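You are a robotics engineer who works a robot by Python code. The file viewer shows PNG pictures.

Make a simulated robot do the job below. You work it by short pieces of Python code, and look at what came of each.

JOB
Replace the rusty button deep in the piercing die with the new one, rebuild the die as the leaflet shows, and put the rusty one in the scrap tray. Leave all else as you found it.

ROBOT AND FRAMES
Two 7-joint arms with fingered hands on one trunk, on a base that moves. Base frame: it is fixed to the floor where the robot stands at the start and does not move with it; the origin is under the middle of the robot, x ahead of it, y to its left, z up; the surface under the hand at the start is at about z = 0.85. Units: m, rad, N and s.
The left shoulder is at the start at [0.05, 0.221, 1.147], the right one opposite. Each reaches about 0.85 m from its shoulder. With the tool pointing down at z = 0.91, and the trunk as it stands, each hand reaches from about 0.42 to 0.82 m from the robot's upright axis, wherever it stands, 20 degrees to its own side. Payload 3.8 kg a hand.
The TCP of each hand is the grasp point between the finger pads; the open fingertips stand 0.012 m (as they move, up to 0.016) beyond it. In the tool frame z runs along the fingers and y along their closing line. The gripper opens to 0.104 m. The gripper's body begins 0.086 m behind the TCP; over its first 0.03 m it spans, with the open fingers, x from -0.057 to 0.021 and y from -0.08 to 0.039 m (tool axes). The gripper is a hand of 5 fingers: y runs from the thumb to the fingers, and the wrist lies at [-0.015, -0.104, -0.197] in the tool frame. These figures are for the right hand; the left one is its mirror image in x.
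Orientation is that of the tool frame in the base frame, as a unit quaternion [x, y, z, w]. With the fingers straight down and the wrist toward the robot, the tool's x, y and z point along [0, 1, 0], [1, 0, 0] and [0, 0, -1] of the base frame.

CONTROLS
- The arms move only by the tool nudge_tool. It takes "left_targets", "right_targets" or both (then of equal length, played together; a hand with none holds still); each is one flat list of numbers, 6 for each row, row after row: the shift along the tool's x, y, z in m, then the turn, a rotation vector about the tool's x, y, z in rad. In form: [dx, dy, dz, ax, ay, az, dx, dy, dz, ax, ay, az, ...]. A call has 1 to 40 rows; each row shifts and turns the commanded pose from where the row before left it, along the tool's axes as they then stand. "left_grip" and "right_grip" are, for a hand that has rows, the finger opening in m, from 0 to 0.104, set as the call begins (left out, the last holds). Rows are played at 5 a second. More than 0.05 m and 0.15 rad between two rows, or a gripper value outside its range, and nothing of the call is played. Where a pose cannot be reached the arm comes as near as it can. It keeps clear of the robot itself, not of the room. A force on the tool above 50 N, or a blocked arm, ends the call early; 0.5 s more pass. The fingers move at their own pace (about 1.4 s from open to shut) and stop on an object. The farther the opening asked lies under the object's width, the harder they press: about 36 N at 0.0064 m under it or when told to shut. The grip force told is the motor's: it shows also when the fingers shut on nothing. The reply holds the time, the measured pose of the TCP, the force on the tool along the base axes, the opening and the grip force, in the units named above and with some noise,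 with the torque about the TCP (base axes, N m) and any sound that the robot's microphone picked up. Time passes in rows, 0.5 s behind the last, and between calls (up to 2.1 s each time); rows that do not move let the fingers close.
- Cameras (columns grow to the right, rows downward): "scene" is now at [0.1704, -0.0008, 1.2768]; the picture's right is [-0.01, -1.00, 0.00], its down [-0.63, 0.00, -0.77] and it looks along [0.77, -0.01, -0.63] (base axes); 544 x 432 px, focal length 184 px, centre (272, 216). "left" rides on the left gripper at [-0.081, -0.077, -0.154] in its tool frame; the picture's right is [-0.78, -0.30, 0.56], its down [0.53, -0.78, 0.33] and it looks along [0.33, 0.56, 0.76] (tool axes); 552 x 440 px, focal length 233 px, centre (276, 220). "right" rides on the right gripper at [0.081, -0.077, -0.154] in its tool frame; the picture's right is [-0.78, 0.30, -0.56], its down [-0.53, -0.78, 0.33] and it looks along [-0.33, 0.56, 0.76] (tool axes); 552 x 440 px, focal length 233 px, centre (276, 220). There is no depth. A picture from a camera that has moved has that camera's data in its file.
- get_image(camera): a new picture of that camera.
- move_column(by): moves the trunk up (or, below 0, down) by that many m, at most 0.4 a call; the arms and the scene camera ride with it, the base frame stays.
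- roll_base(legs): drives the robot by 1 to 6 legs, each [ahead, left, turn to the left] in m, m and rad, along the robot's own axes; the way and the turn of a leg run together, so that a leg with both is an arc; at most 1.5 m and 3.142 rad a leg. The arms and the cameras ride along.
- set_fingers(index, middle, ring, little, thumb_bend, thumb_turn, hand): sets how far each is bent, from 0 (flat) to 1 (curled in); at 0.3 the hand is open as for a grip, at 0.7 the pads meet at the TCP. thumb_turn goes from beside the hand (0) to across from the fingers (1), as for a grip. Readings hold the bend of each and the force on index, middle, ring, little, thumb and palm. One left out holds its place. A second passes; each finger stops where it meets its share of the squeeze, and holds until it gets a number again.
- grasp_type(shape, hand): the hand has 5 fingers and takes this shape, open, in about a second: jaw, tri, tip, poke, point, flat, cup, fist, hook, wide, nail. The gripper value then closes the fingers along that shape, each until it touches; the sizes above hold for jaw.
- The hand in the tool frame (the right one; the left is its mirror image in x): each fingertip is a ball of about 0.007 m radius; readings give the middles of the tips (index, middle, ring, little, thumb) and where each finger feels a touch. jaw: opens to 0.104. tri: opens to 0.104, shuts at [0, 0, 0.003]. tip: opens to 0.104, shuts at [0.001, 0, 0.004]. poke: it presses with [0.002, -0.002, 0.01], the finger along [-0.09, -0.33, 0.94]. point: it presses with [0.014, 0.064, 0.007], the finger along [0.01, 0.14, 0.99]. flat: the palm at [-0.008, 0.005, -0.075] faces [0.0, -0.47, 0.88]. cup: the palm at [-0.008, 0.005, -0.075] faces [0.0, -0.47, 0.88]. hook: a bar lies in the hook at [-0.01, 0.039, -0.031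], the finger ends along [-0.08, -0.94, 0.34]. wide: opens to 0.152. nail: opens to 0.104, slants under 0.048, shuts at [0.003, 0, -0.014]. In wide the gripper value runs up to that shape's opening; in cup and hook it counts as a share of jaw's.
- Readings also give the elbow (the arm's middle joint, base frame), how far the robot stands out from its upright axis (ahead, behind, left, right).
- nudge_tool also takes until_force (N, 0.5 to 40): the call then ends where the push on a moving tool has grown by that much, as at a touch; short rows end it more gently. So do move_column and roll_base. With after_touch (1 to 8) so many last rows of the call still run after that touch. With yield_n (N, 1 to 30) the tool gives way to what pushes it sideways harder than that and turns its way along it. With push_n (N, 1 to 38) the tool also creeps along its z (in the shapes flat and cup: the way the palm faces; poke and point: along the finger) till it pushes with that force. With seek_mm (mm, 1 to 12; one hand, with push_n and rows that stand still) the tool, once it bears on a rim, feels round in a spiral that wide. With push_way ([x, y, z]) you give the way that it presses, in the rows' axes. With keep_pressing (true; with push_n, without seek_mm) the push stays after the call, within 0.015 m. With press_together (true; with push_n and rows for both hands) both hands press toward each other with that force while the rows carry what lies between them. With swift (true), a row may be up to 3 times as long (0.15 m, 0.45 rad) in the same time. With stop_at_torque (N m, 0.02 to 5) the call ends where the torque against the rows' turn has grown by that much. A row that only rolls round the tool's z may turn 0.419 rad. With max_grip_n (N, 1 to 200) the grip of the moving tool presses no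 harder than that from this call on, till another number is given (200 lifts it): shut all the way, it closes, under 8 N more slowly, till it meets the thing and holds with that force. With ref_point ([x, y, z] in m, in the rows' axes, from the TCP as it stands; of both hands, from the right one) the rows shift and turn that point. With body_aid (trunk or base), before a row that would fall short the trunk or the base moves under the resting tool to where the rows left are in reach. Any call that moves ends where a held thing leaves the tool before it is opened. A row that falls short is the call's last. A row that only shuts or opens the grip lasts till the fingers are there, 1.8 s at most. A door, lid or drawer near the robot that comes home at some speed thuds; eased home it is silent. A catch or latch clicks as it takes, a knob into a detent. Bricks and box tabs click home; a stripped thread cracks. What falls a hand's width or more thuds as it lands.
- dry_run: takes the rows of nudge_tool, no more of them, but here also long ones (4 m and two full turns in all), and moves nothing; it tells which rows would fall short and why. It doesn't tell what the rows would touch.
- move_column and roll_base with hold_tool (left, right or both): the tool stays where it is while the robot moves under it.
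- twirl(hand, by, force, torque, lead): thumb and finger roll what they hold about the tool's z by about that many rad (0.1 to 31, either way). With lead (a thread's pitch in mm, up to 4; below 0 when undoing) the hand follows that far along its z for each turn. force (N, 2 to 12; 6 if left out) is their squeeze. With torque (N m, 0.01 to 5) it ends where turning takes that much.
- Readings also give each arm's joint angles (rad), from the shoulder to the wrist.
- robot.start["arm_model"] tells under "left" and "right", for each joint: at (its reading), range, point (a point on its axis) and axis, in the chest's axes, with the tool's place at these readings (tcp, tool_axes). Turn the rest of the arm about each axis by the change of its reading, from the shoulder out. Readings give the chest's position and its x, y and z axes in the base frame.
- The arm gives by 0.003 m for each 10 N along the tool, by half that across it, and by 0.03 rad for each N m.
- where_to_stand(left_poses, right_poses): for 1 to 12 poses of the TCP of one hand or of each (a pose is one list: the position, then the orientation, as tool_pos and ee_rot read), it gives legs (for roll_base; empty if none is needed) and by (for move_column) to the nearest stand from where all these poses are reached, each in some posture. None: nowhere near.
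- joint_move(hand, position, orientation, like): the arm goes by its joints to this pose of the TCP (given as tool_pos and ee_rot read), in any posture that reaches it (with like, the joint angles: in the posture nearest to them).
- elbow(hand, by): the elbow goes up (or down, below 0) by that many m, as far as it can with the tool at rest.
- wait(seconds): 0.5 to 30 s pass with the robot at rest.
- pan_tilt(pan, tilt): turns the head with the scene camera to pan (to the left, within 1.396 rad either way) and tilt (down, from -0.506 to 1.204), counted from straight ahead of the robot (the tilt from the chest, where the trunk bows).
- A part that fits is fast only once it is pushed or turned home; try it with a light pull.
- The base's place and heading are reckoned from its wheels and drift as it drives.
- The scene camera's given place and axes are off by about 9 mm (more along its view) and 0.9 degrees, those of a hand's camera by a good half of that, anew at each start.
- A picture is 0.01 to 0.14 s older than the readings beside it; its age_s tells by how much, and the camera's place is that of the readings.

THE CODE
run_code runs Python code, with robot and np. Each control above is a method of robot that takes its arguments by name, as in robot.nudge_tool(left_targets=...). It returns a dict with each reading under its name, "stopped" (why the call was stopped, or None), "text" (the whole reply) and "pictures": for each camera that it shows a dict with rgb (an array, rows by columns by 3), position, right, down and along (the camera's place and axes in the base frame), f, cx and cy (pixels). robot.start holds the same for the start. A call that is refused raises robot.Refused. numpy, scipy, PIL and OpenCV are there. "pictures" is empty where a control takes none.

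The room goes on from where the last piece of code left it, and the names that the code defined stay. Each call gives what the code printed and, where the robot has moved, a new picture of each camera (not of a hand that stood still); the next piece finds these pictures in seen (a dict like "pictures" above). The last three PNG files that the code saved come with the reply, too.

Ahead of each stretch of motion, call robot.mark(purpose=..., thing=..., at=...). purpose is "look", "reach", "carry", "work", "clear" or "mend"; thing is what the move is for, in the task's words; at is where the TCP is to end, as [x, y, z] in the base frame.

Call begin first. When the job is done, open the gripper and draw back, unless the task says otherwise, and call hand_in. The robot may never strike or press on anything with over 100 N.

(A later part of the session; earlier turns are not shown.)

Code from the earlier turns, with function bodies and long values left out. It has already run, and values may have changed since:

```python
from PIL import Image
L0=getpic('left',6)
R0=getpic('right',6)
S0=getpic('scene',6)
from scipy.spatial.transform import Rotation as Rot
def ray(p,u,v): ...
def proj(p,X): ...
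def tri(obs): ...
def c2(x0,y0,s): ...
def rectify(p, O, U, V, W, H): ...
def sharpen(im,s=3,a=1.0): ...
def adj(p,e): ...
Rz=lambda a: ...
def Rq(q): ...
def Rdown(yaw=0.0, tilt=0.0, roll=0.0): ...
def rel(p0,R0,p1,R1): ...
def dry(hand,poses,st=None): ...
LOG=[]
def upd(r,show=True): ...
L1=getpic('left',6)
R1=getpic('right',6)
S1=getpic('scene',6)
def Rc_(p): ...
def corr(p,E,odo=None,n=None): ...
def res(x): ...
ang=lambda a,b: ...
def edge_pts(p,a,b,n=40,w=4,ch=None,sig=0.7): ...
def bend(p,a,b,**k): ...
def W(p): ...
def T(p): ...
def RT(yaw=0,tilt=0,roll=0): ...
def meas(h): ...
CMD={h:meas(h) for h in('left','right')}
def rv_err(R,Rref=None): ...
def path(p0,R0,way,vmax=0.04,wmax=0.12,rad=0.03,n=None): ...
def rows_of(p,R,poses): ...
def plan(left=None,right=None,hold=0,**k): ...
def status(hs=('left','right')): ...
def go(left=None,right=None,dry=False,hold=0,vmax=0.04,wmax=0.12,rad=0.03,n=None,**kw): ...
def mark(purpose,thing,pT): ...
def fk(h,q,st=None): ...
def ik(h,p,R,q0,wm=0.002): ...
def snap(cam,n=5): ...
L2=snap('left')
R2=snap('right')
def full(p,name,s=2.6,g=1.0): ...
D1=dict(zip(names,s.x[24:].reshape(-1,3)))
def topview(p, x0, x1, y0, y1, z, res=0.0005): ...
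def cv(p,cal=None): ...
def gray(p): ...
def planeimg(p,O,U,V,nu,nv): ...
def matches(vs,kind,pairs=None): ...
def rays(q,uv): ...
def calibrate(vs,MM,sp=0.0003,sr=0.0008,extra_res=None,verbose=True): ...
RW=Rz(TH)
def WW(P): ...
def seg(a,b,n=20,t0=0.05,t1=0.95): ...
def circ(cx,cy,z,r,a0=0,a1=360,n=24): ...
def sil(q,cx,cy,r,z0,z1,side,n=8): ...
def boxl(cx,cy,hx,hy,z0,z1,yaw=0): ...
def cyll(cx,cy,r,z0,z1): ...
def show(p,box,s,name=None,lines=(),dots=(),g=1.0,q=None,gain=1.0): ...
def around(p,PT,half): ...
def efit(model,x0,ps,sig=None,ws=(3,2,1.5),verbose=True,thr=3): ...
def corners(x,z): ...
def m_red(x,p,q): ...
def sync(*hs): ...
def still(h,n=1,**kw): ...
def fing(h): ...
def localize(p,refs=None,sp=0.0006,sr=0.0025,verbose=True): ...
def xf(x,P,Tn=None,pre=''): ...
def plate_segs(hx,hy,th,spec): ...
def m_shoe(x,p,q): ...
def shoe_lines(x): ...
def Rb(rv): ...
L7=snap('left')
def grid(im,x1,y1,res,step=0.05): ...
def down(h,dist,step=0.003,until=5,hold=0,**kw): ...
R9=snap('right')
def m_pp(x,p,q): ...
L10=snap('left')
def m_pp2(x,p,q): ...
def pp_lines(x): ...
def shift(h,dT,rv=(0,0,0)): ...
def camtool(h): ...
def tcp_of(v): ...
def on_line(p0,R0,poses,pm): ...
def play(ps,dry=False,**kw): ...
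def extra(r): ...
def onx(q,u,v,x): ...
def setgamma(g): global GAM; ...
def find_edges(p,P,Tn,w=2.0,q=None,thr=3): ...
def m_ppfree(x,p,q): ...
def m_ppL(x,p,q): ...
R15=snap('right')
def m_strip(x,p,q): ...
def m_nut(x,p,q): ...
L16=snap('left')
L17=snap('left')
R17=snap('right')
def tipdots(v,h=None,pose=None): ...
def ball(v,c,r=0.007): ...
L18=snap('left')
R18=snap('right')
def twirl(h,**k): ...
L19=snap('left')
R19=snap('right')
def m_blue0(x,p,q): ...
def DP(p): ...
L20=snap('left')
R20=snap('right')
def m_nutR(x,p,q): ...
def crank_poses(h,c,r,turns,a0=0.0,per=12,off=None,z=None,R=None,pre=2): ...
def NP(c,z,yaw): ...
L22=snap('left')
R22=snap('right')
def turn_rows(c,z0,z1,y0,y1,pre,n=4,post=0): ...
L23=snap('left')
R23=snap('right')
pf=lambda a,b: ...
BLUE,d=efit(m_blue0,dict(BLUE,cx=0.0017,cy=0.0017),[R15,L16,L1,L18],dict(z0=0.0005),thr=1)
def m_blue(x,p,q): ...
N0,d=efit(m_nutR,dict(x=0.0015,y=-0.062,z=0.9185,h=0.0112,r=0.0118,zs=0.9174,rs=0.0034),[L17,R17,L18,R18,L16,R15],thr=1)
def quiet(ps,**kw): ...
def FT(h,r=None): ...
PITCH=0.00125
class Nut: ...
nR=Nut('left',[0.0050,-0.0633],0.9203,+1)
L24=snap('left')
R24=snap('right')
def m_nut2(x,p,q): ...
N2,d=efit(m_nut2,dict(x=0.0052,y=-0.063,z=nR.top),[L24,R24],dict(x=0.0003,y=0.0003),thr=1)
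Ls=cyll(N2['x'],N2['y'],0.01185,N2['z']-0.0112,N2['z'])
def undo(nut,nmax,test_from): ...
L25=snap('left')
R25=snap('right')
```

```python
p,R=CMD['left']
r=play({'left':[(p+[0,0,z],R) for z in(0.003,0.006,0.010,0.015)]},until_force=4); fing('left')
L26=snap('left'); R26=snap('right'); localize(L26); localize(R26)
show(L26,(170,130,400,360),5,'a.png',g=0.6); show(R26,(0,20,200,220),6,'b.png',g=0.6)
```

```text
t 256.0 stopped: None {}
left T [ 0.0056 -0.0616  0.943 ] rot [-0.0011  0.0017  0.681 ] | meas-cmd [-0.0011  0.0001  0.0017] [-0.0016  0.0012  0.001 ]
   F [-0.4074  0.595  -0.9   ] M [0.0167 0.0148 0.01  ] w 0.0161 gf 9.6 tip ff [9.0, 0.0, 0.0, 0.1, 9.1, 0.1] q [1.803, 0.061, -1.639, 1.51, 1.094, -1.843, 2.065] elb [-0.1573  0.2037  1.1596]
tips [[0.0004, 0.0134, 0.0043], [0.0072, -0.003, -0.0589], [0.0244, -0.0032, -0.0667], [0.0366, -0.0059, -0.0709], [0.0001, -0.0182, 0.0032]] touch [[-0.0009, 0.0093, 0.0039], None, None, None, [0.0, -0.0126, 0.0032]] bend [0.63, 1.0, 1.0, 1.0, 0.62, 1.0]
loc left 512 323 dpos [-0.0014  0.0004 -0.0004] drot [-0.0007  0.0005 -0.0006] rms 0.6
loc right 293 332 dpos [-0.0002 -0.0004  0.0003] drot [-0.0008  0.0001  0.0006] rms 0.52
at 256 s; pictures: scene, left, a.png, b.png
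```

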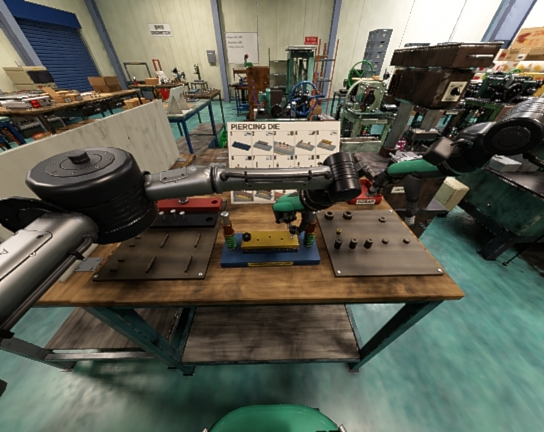

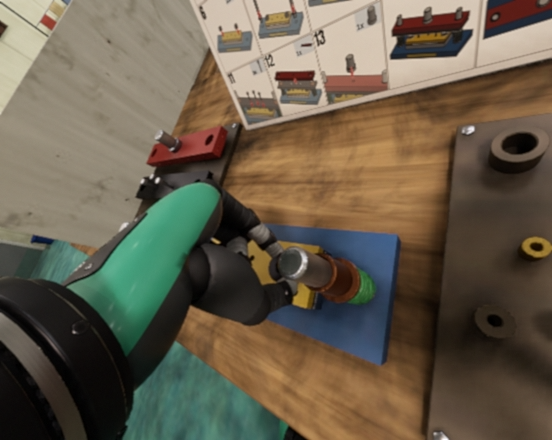

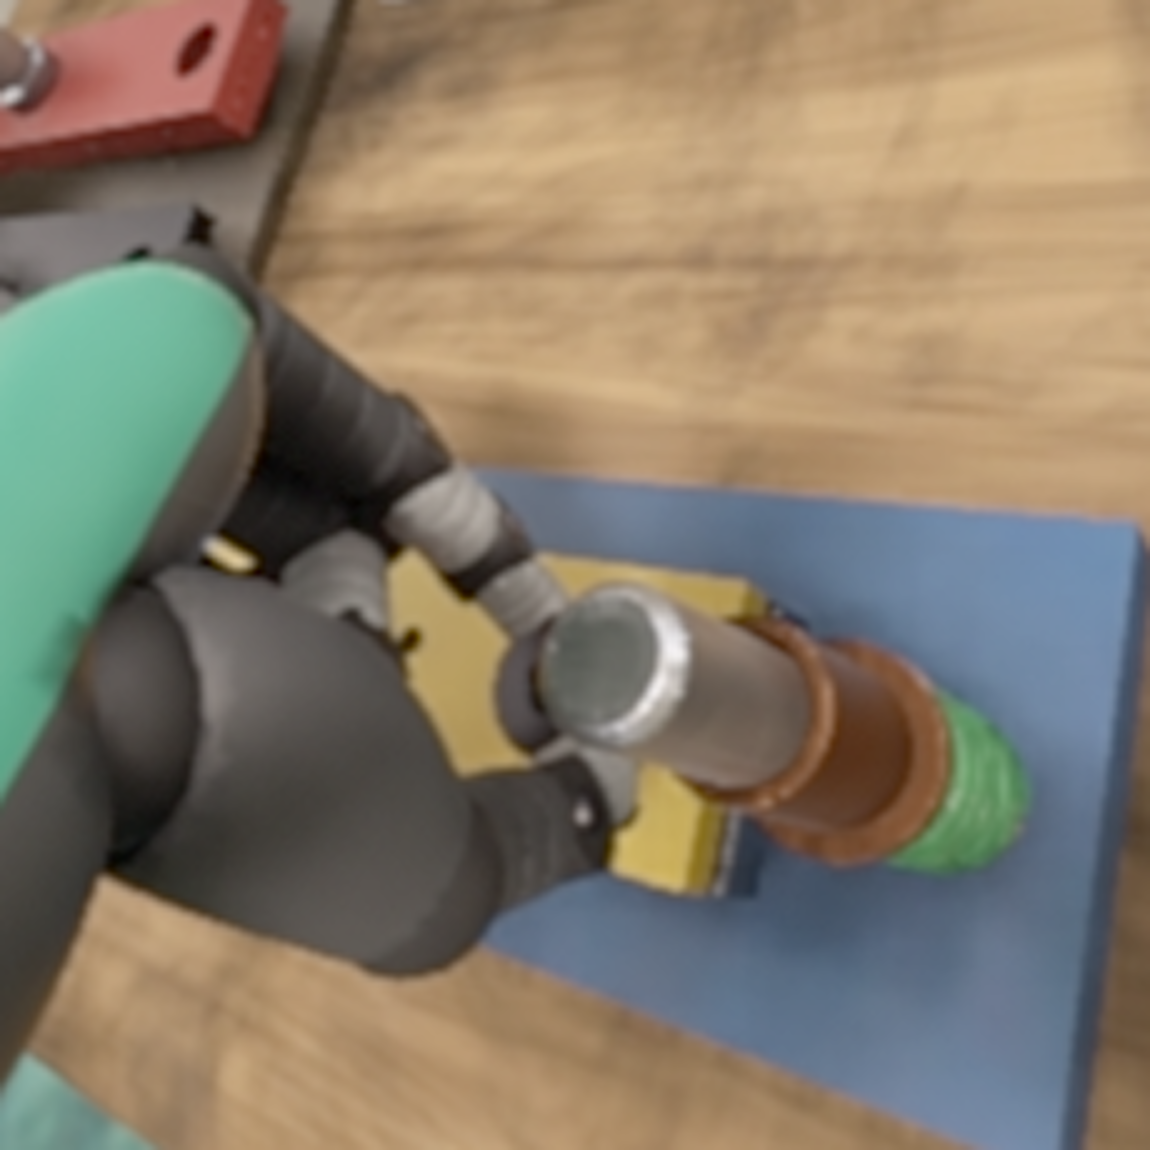

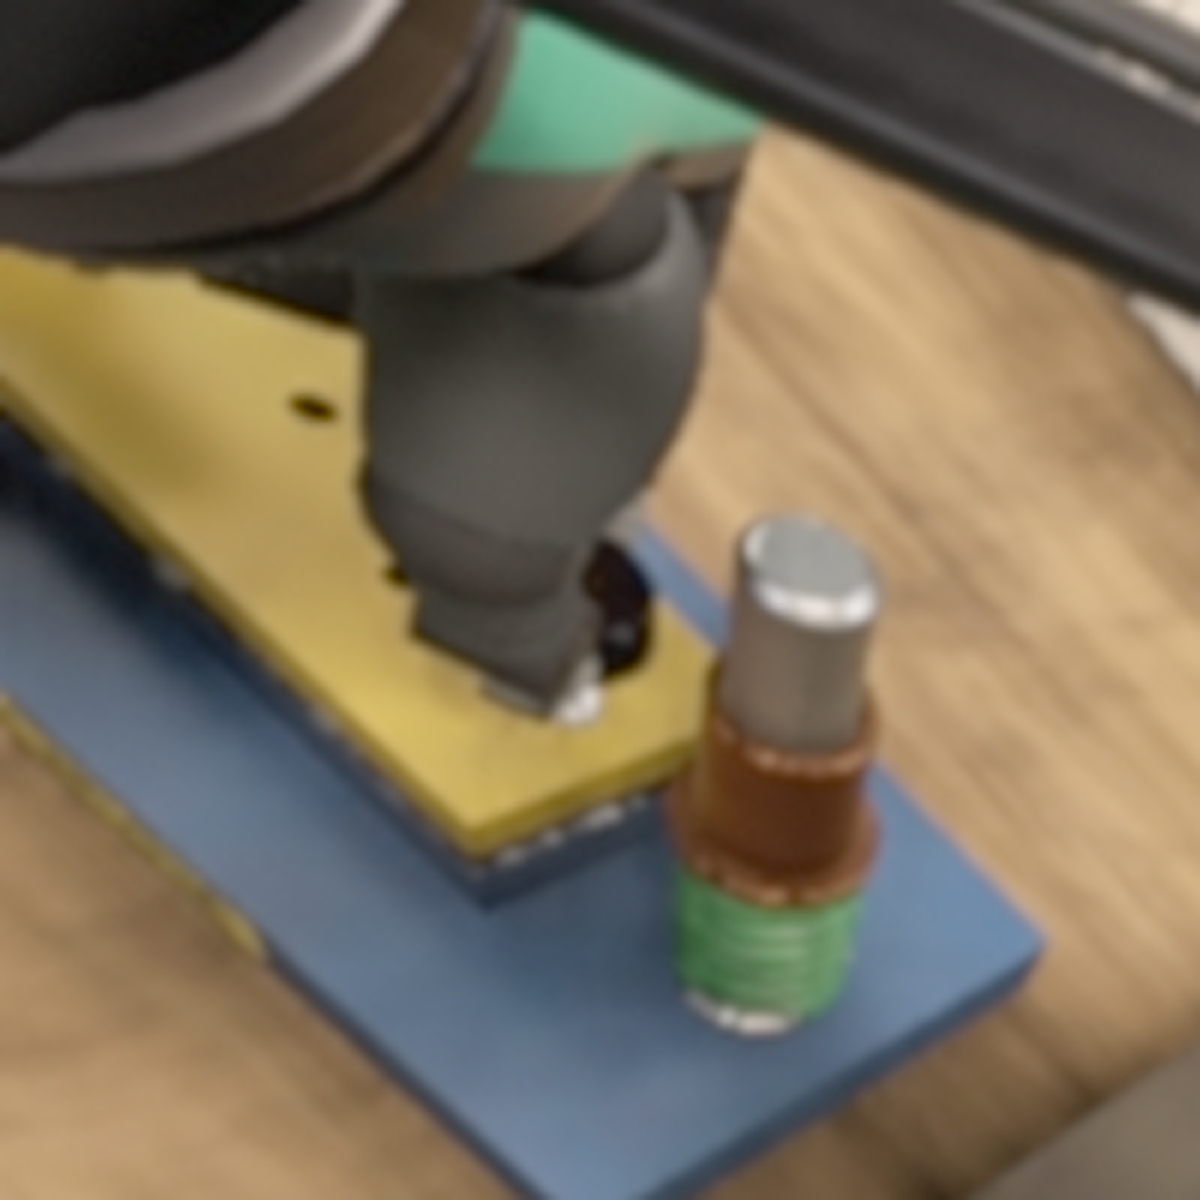

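```python
mark('carry','right stripper nut',[0.0,0.27,0.875])
way=[(W([0.006,-0.052,1.03]),RT(0.45)),(W([0.0,0.27,1.03]),RT(0)),(W([0.0,0.27,0.888]),RT(0))]
r=go(left=way,dry=True)
if 'every row' in r['text']:
    r=go(left=way,vmax=0.04,rad=0.05,hold=1); fing('left')
    L27=snap('left')
    r=down('left',0.02,0.003,2.5); fing('left')
    L28=snap('left'); R28=snap('right'); localize(R28)
    Image.fromarray(np.hstack([show(v,(245,230,325,310),9,g=0.5) for v in (L27,L28)])).save('a.png'); show(R28,(0,20,200,220),6,'b.png',g=0.6)
```

```text
16 rows: every row is in reach
t 259.6 stopped: None {}
left T [-0.0036  0.2705  0.8894] rot [-0.0022  0.0033  0.0046] | meas-cmd [-0.0036  0.0005  0.0014] [-0.0022  0.0033  0.0046]
   F [-0.4094 -0.482  -0.6   ] M [0.   0.   0.03] w 0.0159 gf 9.7 tip ff [9.0, 0.1, 0.0, 0.0, 9.0, 0.1] q [1.602, 1.339, -1.637, 2.122, 0.934, -1.019, 0.981] elb [-0.3564  0.4944  1.1343]
tips [[0.0004, 0.0134, 0.0043], [0.0072, -0.003, -0.0589], [0.0244, -0.0032, -0.0667], [0.0366, -0.0059, -0.0709], [0.0001, -0.0182, 0.0032]] touch [[-0.0007, 0.0095, 0.004], None, None, None, [-0.0002, -0.0128, 0.0028]] bend [0.63, 1.0, 1.0, 1.0, 0.62, 1.0]
t 261.6 stopped: stopped in row 7 (left hand): the force on the tool changed by as much as was asked; the commanded pose now lies on the row's line, as far along as the tool got {}
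left T [-0.0024  0.2708  0.8752] rot [-0.0011  0.0017  0.0046] | meas-cmd [-0.0024  0.0008  0.    ] [-0.0011  0.0017  0.0046]
   F [-0.7987 -0.1099 -0.7   ] M [ 0.0111 -0.026   0.    ] w 0.0162 gf 10.2 tip ff [9.3, 0.1, 0.0, 0.0, 9.3, 0.0] q [1.569, 1.332, -1.644, 2.11, 0.895, -0.993, 0.998] elb [-0.3544  0.4937  1.1295]
tips [[0.0004, 0.0134, 0.0043], [0.0072, -0.003, -0.0589], [0.0244, -0.0032, -0.0667], [0.0366, -0.0059, -0.0709], [0.0001, -0.0182, 0.0032]] touch [[-0.0007, 0.0094, 0.0043], None, None, None, [0.0005, -0.012, 0.0024]] bend [0.63, 1.0, 1.0, 1.0, 0.62, 1.0]
loc right 443 651 dpos [-0.0001 -0.0004  0.0003] drot [-0.0008  0.      0.0007] rms 0.43
at 262 s; pictures: scene, left, a.png, b.png
```

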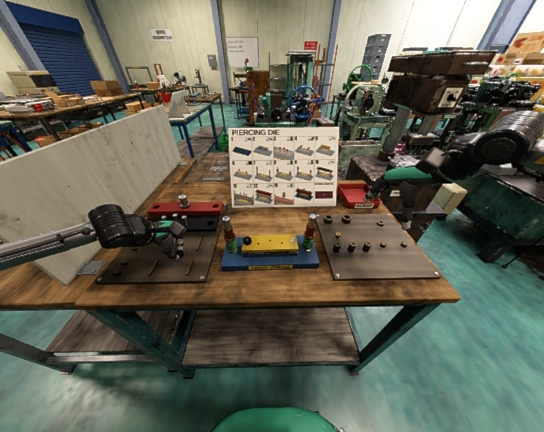

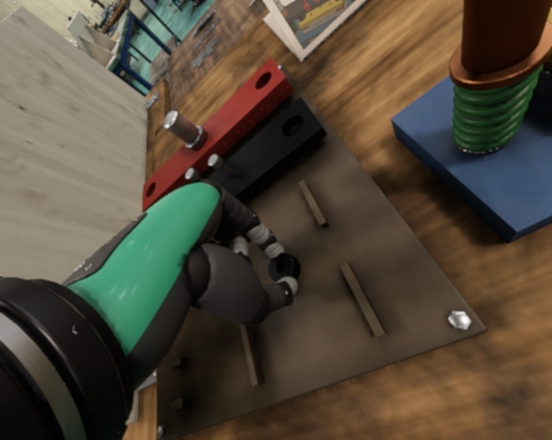

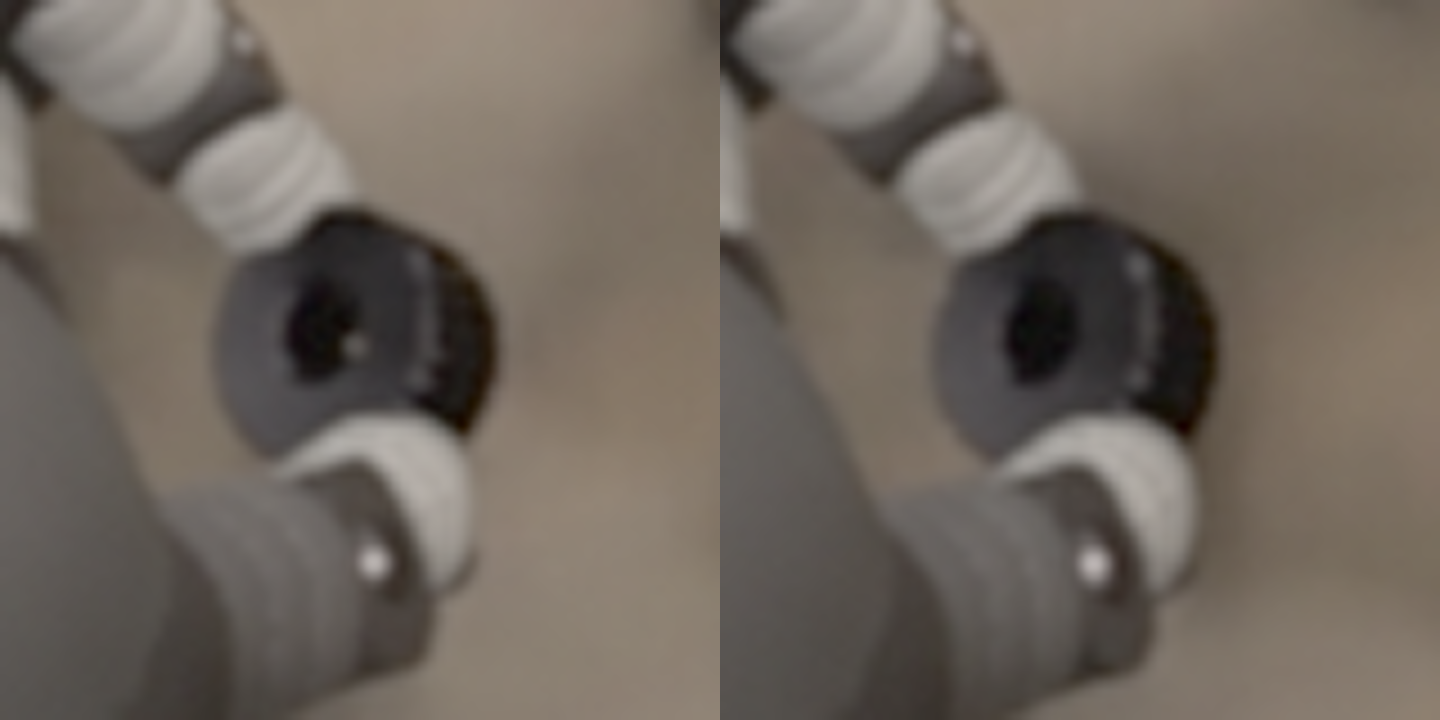

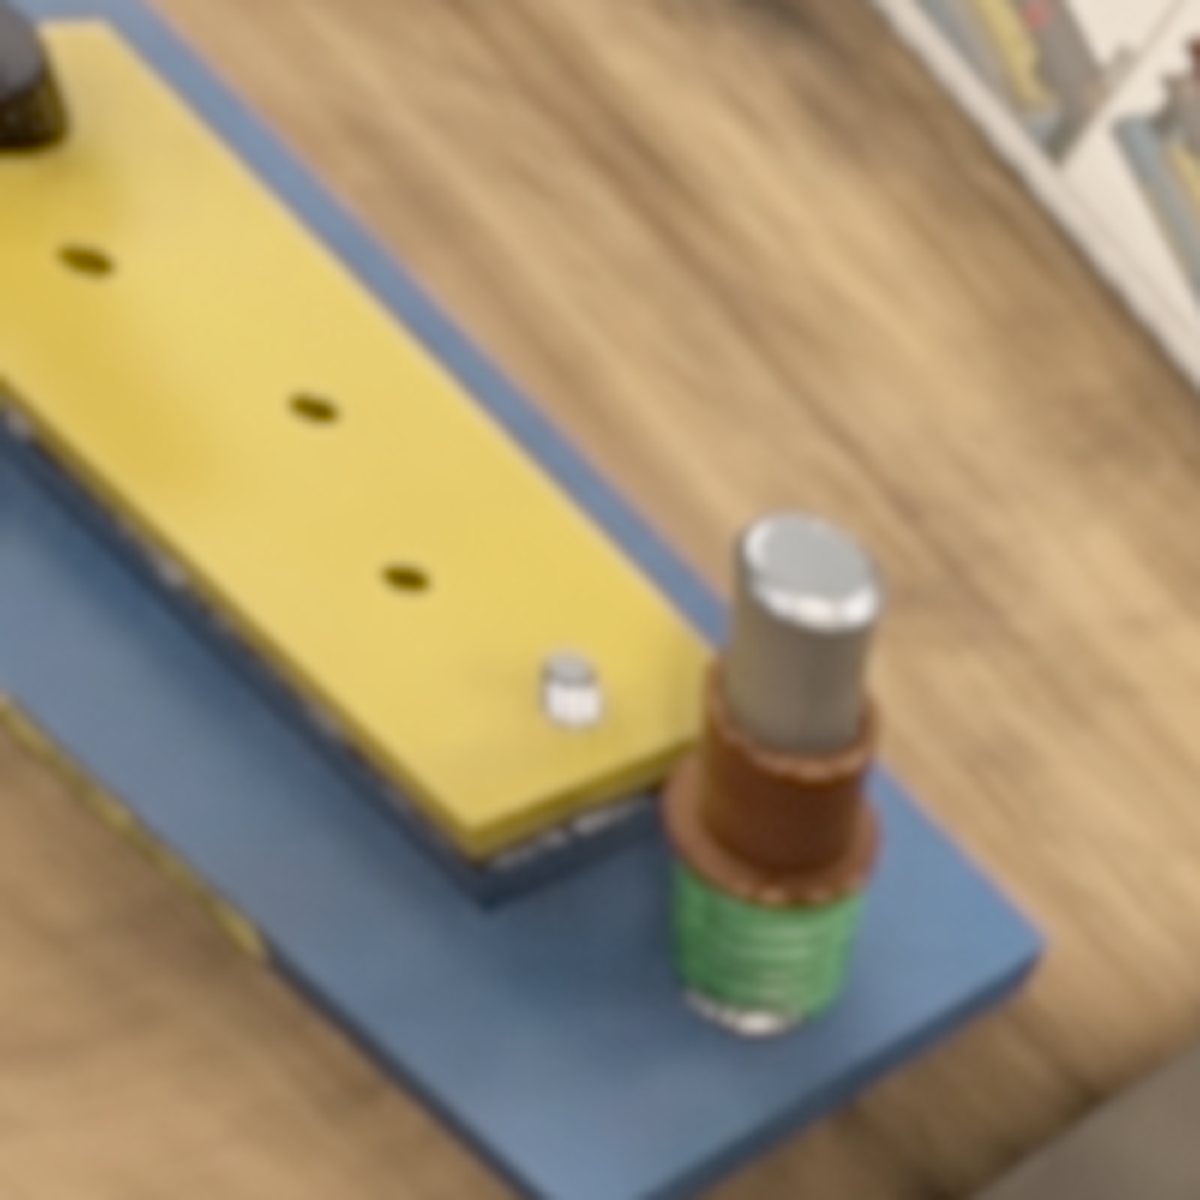

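```python
def trim(h,a=0.6,z=True):
    p,R=CMD[h]; pm,Rm=meas(h); d=(pm-p)*a
    if not z: d[2]=0
    CMD[h]=(p+d,Rot.from_rotvec(a*Rot.from_matrix(Rm@R.T).as_rotvec()).as_matrix()@R)
trim('left',0.9,z=False)
mark('clear','right stripper nut',[-0.005,0.285,1.02])
tgt=shift('left',[0,0,-0.0006])
r=play({'left':[tgt]*2},left_grip=0.036); NUT_R_AT=meas('left')
L29=snap('left')
DIE=dict(x=0.0053,y=0.0008,yaw=0.0175)   # centre and heading of the blue shoe
NL=DP([-0.0010,0.0638,0]); print(DP([-0.001,-0.0638,0]),NL)
pT=T(CMD['left'][0])
lw=[(W([pT[0],pT[1],0.92]),RT()),(W([-0.005,0.29,1.02]),RT(-0.3))]
rw=[(W([0.0,-0.18,1.035]),RT(0.15)),(W([NL[0],NL[1],1.03]),RT(0))]
trim('right',0.8)
r=go(lw,rw,dry=True)
r=go(lw,rw+[(W([NL[0],NL[1],0.921]),RT(0)),(W([NL[0],NL[1],0.921]),RT(-0.7)),(W([NL[0],NL[1],0.921]),RT(0.7))],dry=True)
show(L29,(245,230,325,310),9,'a.png',g=0.5)
```

```text
t 263.4 stopped: None {}
left T [-0.0023  0.2707  0.8749] rot [-0.0011  0.0017  0.0046] | meas-cmd [-0.0002 -0.      0.0003] [-0.0001  0.0002  0.0005]
   F [-0.6878 -0.3701 -0.7   ] M [ 0.0167  0.0148 -0.01  ] w 0.035 gf 0.2 tip ff [0.0, 0.0, 0.1, 0.1, 0.0, 0.0] q [1.569, 1.33, -1.646, 2.108, 0.895, -0.993, 1.0] elb [-0.3544  0.4937  1.1295]
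[ 0.0054 -0.063   0.    ] [0.0032 0.0646 0.    ]
11 rows: every row is in reach
31 rows: every row is in reach
at 263 s; pictures: scene, left, a.png
```

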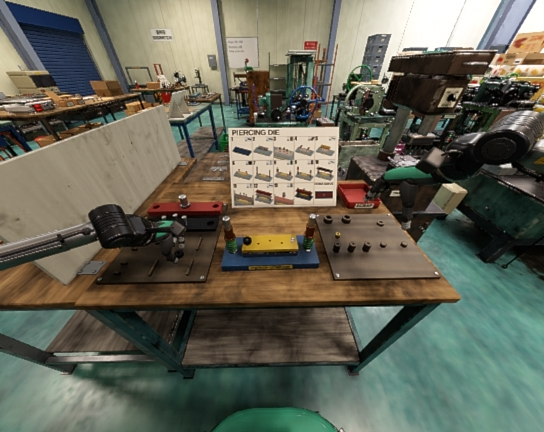

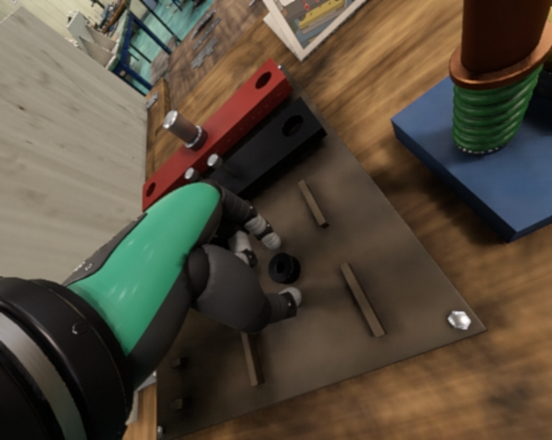

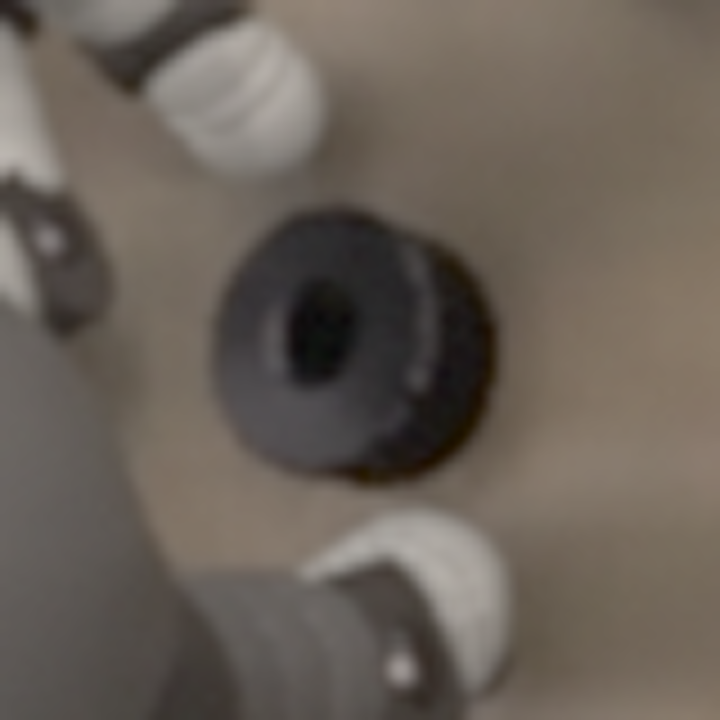

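```python
mark('reach','left stripper nut',[NL[0],NL[1],0.921])
r=go(lw,rw,hold=1)
r=upd(robot.grasp_type(shape='tip',hand='right'),show=False); status(); fing('right')
trim('left'); trim('right')
L30=snap('left'); R30=snap('right'); localize(L30); localize(R30)
full(L30,'a.png'); full(R30,'b.png')
```

```text
t 266.1 stopped: None {}
left T [-0.0054  0.2896  1.0195] rot [ 0.0022 -0.0033 -0.3018] | meas-cmd [-0.0004 -0.0004 -0.0005] [ 0.0017 -0.0036 -0.0018]
   F [0.0565 0.4084 0.2   ] M [ 0.0111 -0.026   0.04  ] w 0.035 gf 0.1 tip ff [0.1, 0.0, 0.1, 0.0, 0.1, 0.1] q [1.749, 1.421, -1.4, 2.044, 1.449, -1.141, 0.363] elb [-0.3759  0.5022  1.1519]
right T [0.0034 0.0648 1.0294] rot [-0.0017 -0.0011 -0.0009] | meas-cmd [ 0.0002  0.0002 -0.0006] [-0.0017 -0.0011 -0.0009]
   F [-0.2602 -0.1109  0.1   ] M [0.0037 0.0093 0.03  ] w 0.1036 gf 0.1 jaw ff [0.1, 0.1, 0.1, 0.1, 0.0, 0.0] q [1.616, 0.213, -1.25, 1.714, -2.283, 1.761, -1.833] elb [-0.1625 -0.2593  1.1288]
left T [-0.0055  0.2898  1.0194] rot [ 0.0022 -0.0033 -0.3018] | meas-cmd [-0.0005 -0.0002 -0.0006] [ 0.0017 -0.0036 -0.0018]
   F [-0.1684 -0.6868  1.    ] M [ 0.0167  0.0148 -0.02  ] w 0.035 gf 0.1 tip ff [0.0, 0.0, 0.0, 0.0, 0.1, 0.1] q [1.749, 1.421, -1.4, 2.046, 1.449, -1.141, 0.363] elb [-0.3759  0.5022  1.1519]
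right T [0.0034 0.0648 1.0295] rot [-0.0005 -0.0028 -0.0009] | meas-cmd [ 0.0002  0.0002 -0.0005] [-0.0005 -0.0028 -0.0009]
   F [-0.0565 -0.4084  1.    ] M [-0.0055  0.013   0.03  ] w 0.0989 gf 0.0 tip ff [0.1, 0.0, 0.0, 0.1, 0.1, 0.0] q [1.616, 0.215, -1.25, 1.716, -2.283, 1.761, -1.833] elb [-0.1608 -0.2618  1.1297]
tips [[0.0004, 0.058, 0.0025], [-0.0089, -0.0028, -0.0424], [-0.0248, -0.007, -0.0519], [-0.0358, -0.0098, -0.0561], [0.0002, -0.059, 0.0017]] touch None bend [0.31, 0.9, 0.93, 0.92, 0.33, 0.97]
loc left 435 324 dpos [ 0.0005 -0.0025 -0.0005] drot [-0.0009  0.0005  0.0001] rms 0.53
loc right 342 732 dpos [ 0.0007 -0.002   0.0005] drot [-0.      0.0009  0.0004] rms 0.47
at 267 s; pictures: scene, right, left, a.png, b.png
```

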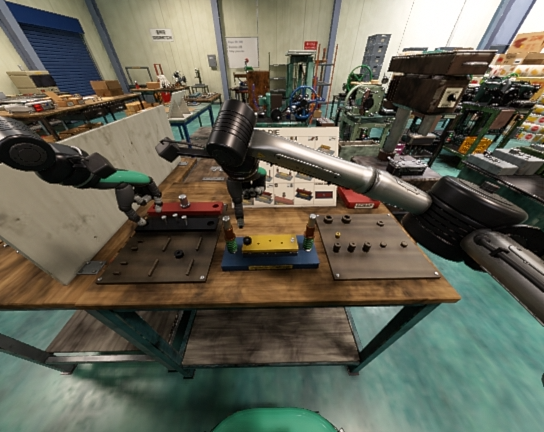

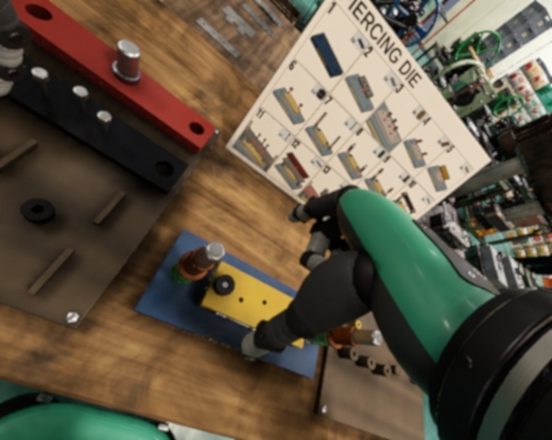

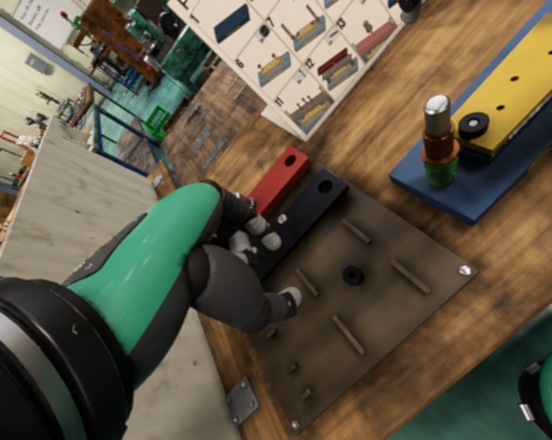

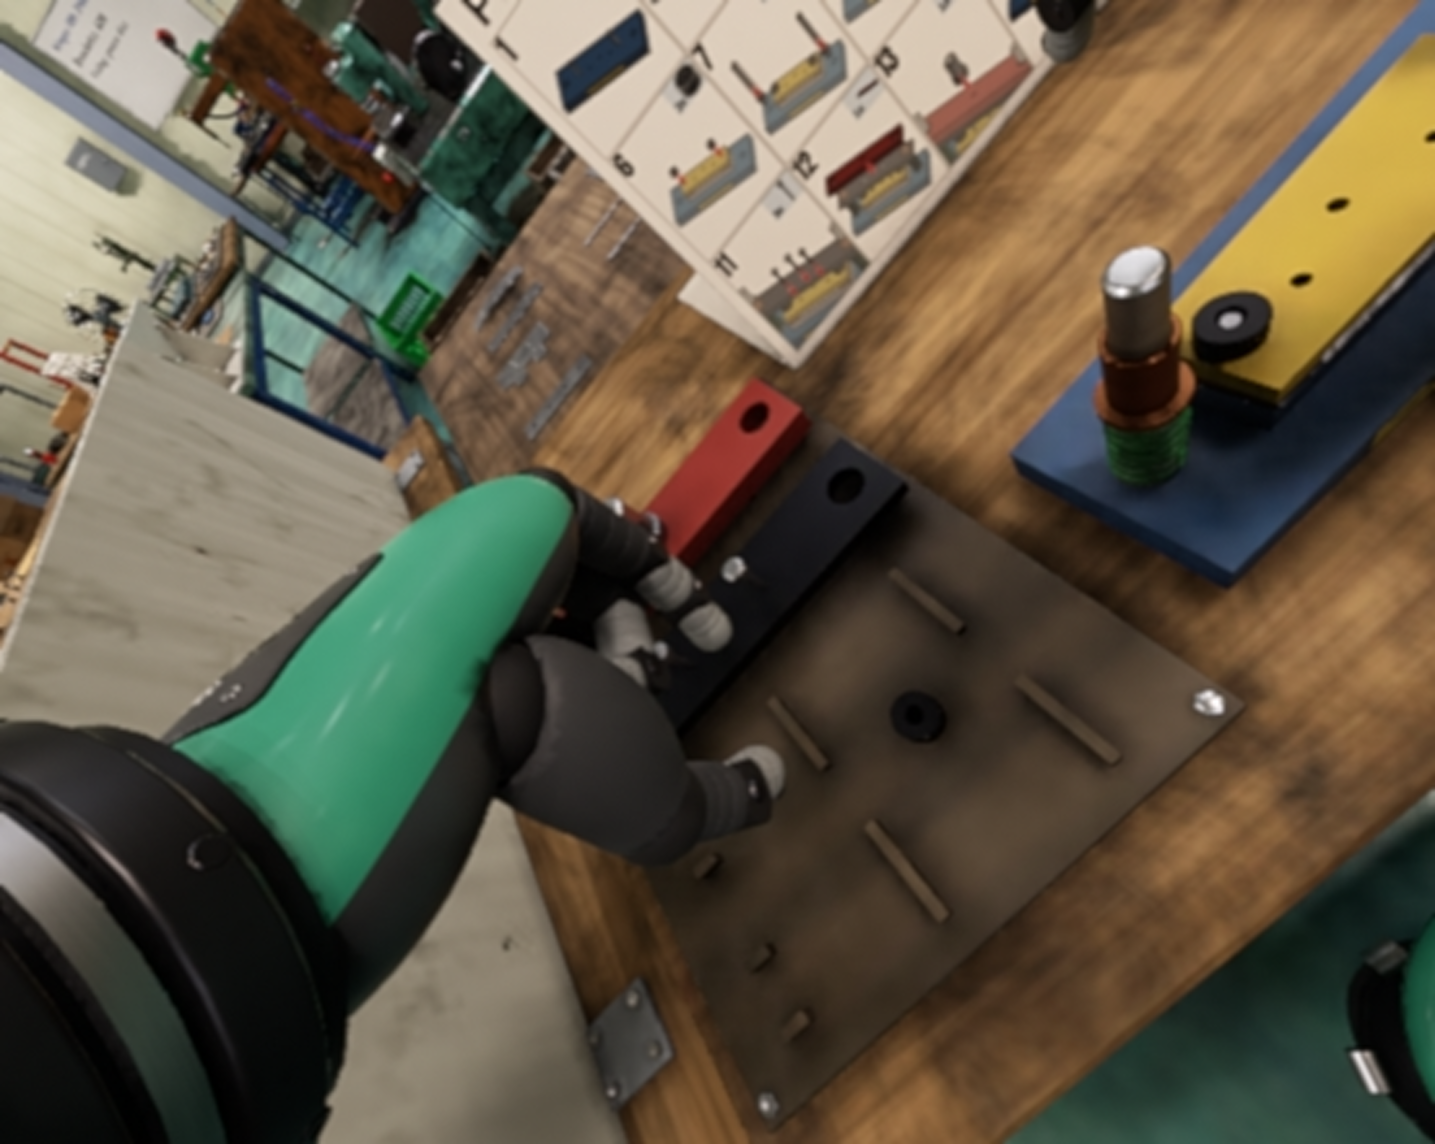

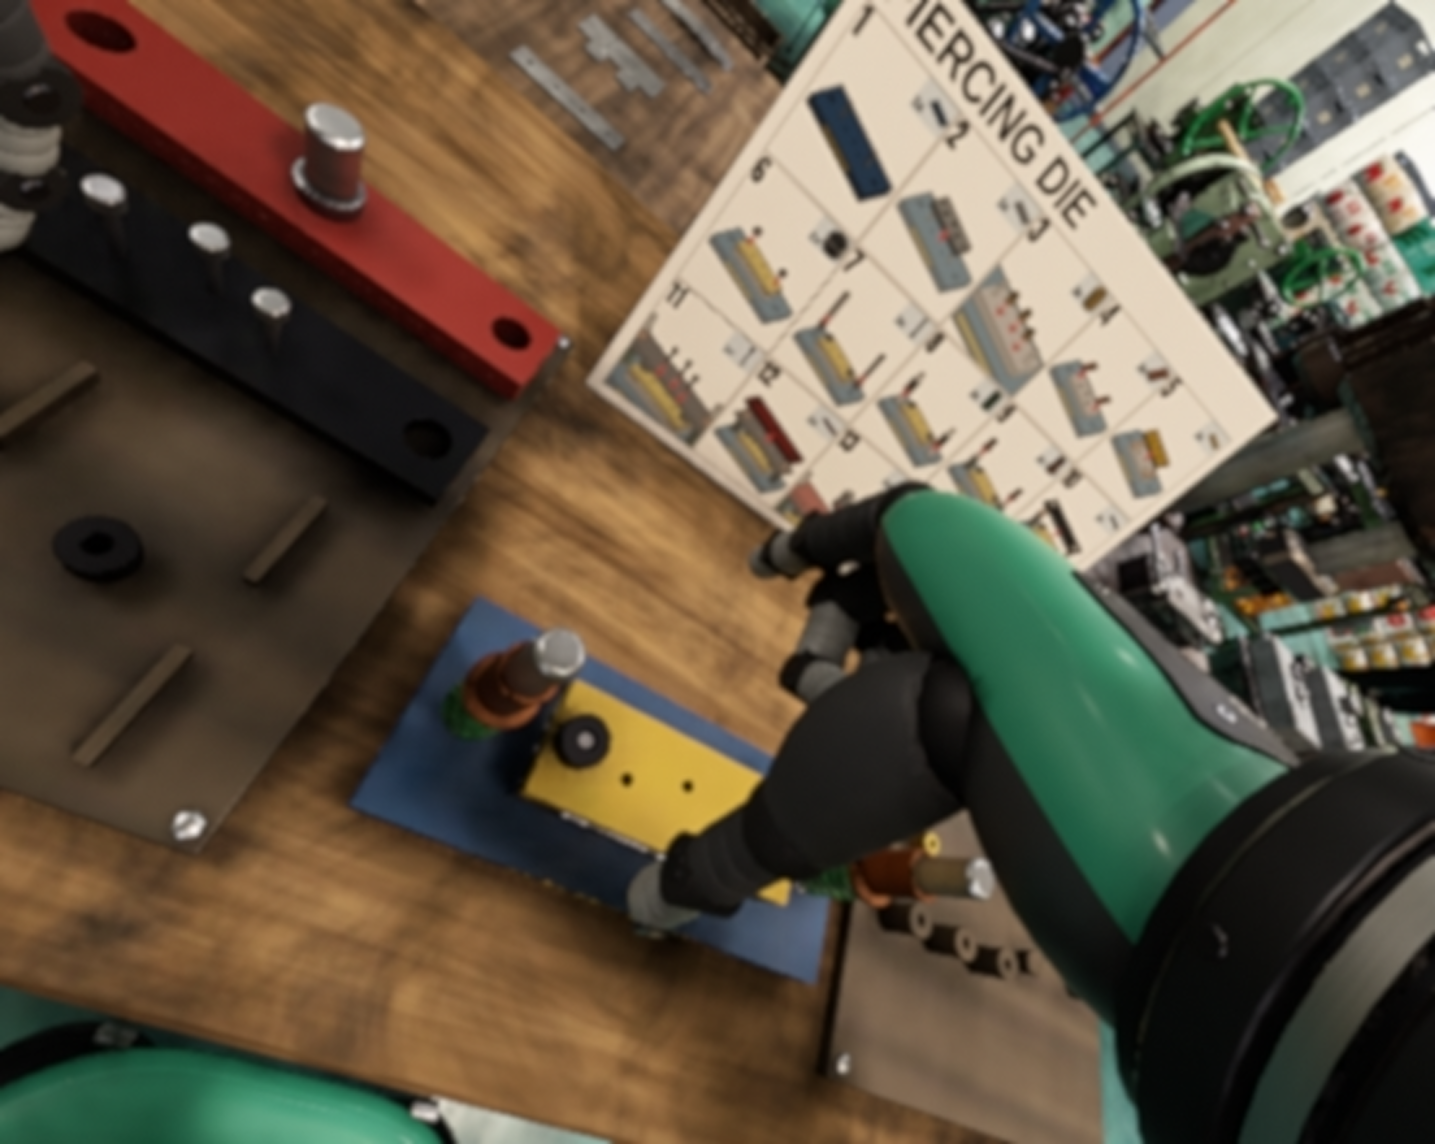

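```python
vs=[S0,L0,R0,S1,L1,R1,L2,R2,L7,L10,L16,L18,L19,L20,L22,L23,L24,L25,L28,R9,R15,R28,L30,R30]
keep={id(v) for v in (L1,L2,R1,R2,L16,L23,L30,R30)}
MM=matches(vs,'table',pf)+matches(vs,'leaf',pf); print(len(MM))
D1.update(calibrate(vs,MM,sp=0.0007,sr=0.001))
REF=[L1,L2,R1,R2,L16,L23,L30,R30]
for k in('shank top','postL top','postR top','red FL','red FR','new'): print(k,T(D1[k]))
def m_nutF(x,p,q): return m_nut2(x,p,q)+[circ(x['x'],x['y'],x['zs'],0.0033,0,360,14)]
N3,d=efit(m_nutF,dict(x=NL[0],y=NL[1],z=0.9193,zs=0.9182),[L30,R30],thr=1)
Ls=cyll(N3['x'],N3['y'],0.01185,N3['z']-0.0112,N3['z'])
Image.fromarray(np.hstack([show(v,around(v,[NL[0],NL[1],0.915],28),12,None,Ls,dd,g=0.5) for v,dd in zip((L30,R30),d)])).save('a.png')
for v in (L30,R30): p,R=tcp_of(v); print(T(p),rv_err(R))
```

```text
21671
n 21671 rms 0.3231078832776099 0.6600561634223481 prior 96.32091883268836 172
[[-0.0048  0.0029 -0.0265  0.0021  0.0041  0.0083]
 [-0.0004 -0.002  -0.0014  0.0057 -0.0039 -0.0016]
 [-0.0033 -0.006  -0.0019 -0.0004 -0.001   0.0014]] 
sd [[0.0008 0.0015 0.0016 0.0008 0.0012 0.001 ]
 [0.0011 0.0007 0.0015 0.0007 0.0005 0.0009]
 [0.0011 0.0007 0.0015 0.0007 0.0006 0.0009]] 
fs [-0.0003  0.0002 -0.    ] zt 0.8485306041011522 0.001861347810770375
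[[-0.0003  0.0002  0.0001  0.0002 -0.0003 -0.0003]
 [ 0.0002 -0.0007 -0.0002 -0.0004  0.0001  0.0007]
 [ 0.      0.0005 -0.      0.      0.0008 -0.0001]
 [ 0.0002 -0.     -0.0002 -0.0002  0.0002  0.0002]
 [-0.0009 -0.0011 -0.001   0.0011 -0.0004 -0.0008]
 [-0.0009  0.0007 -0.0002 -0.0001 -0.0004  0.0001]
 [-0.0003  0.0003  0.0008  0.0009  0.0004 -0.    ]
 [ 0.0001  0.     -0.0006 -0.0001 -0.0002  0.0002]
 [ 0.0002 -0.0005 -0.001  -0.0002 -0.0012 -0.0007]
 [ 0.0005  0.0007 -0.0001  0.0009 -0.0009  0.0006]
 [ 0.0002 -0.0005 -0.0008 -0.0002  0.0001 -0.0001]
 [-0.0011  0.0006  0.0009  0.0002  0.0008  0.0005]
 [ 0.0002  0.      0.0009 -0.0004 -0.0005  0.0004]
 [ 0.0002  0.0005 -0.0003  0.0001  0.001  -0.0007]
 [-0.      0.0011  0.0006 -0.0013  0.0003  0.0011]
 [ 0.0009  0.0006  0.0006 -0.001  -0.0009 -0.0006]
 [ 0.0004  0.0002  0.0005  0.0014  0.0009  0.0005]
 [-0.0021 -0.0003 -0.      0.0006 -0.0001 -0.0004]
 [ 0.0009 -0.     -0.0003  0.0008 -0.0002 -0.0008]
 [ 0.0002  0.0003  0.0007  0.0003 -0.0008 -0.0001]
 [ 0.0001  0.0003 -0.0003  0.0012  0.0004 -0.0009]
 [-0.     -0.0003  0.0002 -0.0005 -0.0003  0.0006]
 [ 0.0006 -0.0017 -0.0005 -0.001  -0.      0.0002]
 [ 0.0006 -0.0009  0.0003 -0.0002  0.0008  0.0003]]
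shank top [0.0026 0.003  1.0074]
postL top [0.002  0.1116 0.9964]
postR top [ 0.0022 -0.1065  0.9967]
red FL [-0.0252  0.1326  0.9621]
red FR [-0.0246 -0.1283  0.9622]
new [ 0.0621 -0.2164  0.8764]
edges [(44, 44), (44, 44)] med px 0.14 {'x': (0.00325, 0.00013), 'y': (0.06572, 0.00017), 'z': (0.9186, 0.00032), 'zs': (0.91747, 0.00035)}
[-0.0055  0.2889  1.0192] [ 0.003  -0.004  -0.3002]
[0.0017 0.0645 1.0302] [-0.0001 -0.0032 -0.0016]
at 267 s; pictures: a.png
```

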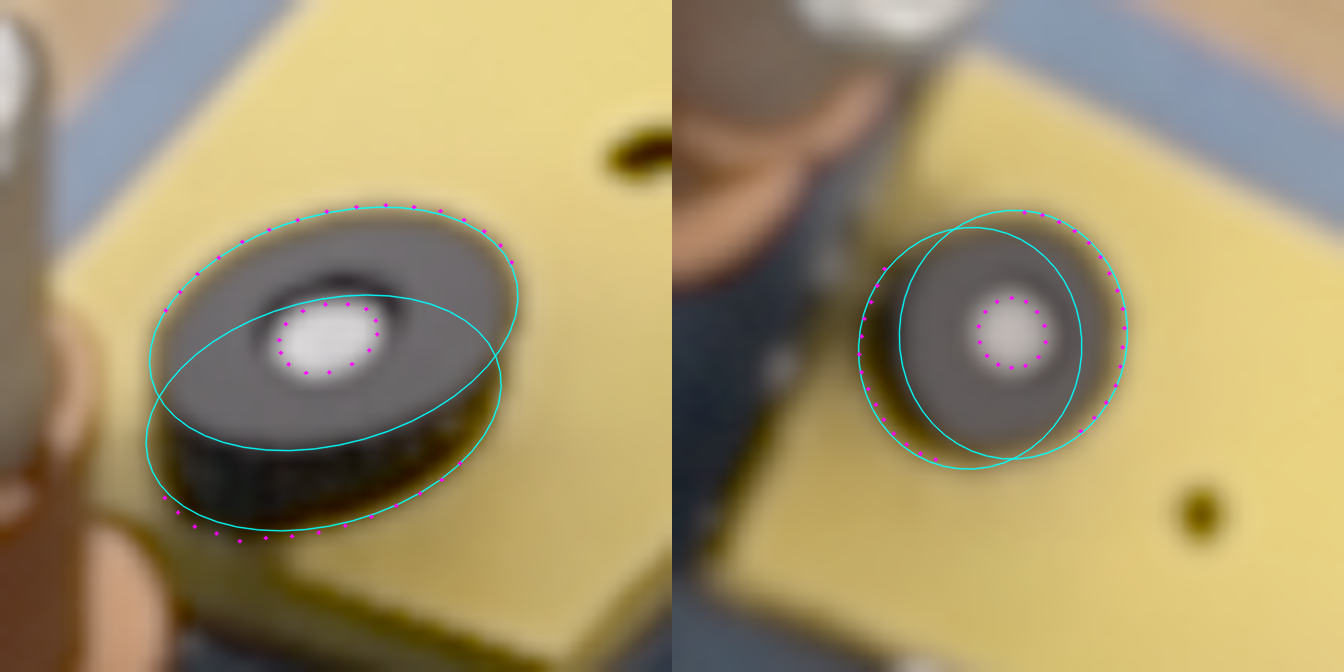

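```python
cL=np.array([0.0036,0.0656])
r=go(right=[(W([cL[0],cL[1],0.97]),RT(-0.3)),(W([cL[0],cL[1],0.9225]),RT(-0.66))],vmax=0.025,wmax=0.13,right_grip=0.033,hold=1); fing('right')
L31=snap('left'); R31=snap('right'); localize(L31); localize(R31)
p,R=tcp_of(R31); print('cam tcp',T(p),rv_err(R)); tp=tipdots(R31); print(tp)
show(R31,(150,130,380,360),5,'b.png',Ls,g=0.6); show(L31,(352,20,552,220),6,'a.png',Ls+[ball(L31,c) for c in tp],g=0.6)
```

```text
t 269.1 stopped: None {}
right T [0.001  0.0627 0.921 ] rot [-0.0011  0.0017 -0.659 ] | meas-cmd [-0.0026 -0.0029 -0.0015] [-0.0005  0.0019  0.001 ]
   F [-0.5193  0.3167  0.    ] M [ 0.0093 -0.0037  0.    ] w 0.0297 gf 0.1 tip ff [0.0, 0.0, 0.1, 0.1, 0.0, 0.0] q [1.719, 0.033, -1.653, 1.485, -2.117, 1.817, -1.08] elb [-0.1582 -0.2033  1.1432]
tips [[0.0, 0.0261, 0.005], [-0.0089, -0.0033, -0.0469], [-0.0249, -0.0071, -0.0546], [-0.0354, -0.0076, -0.0615], [0.0, -0.0255, 0.0034]] touch None bend [0.54, 0.93, 0.95, 0.96, 0.58, 1.0]
loc left 140 363 dpos [-0.     -0.0018 -0.0006] drot [-0.0009  0.0002  0.0001] rms 0.58
loc right 627 504 dpos [ 0.0003 -0.0001  0.0002] drot [-0.0002  0.0008  0.    ] rms 0.5
cam tcp [0.001  0.0653 0.9228] [-0.0019  0.0009 -0.6594]
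[array([0.0216, 0.0493, 0.9178]), array([-0.0192,  0.0809,  0.9194])]
at 269 s; pictures: scene, right, b.png, a.png
```

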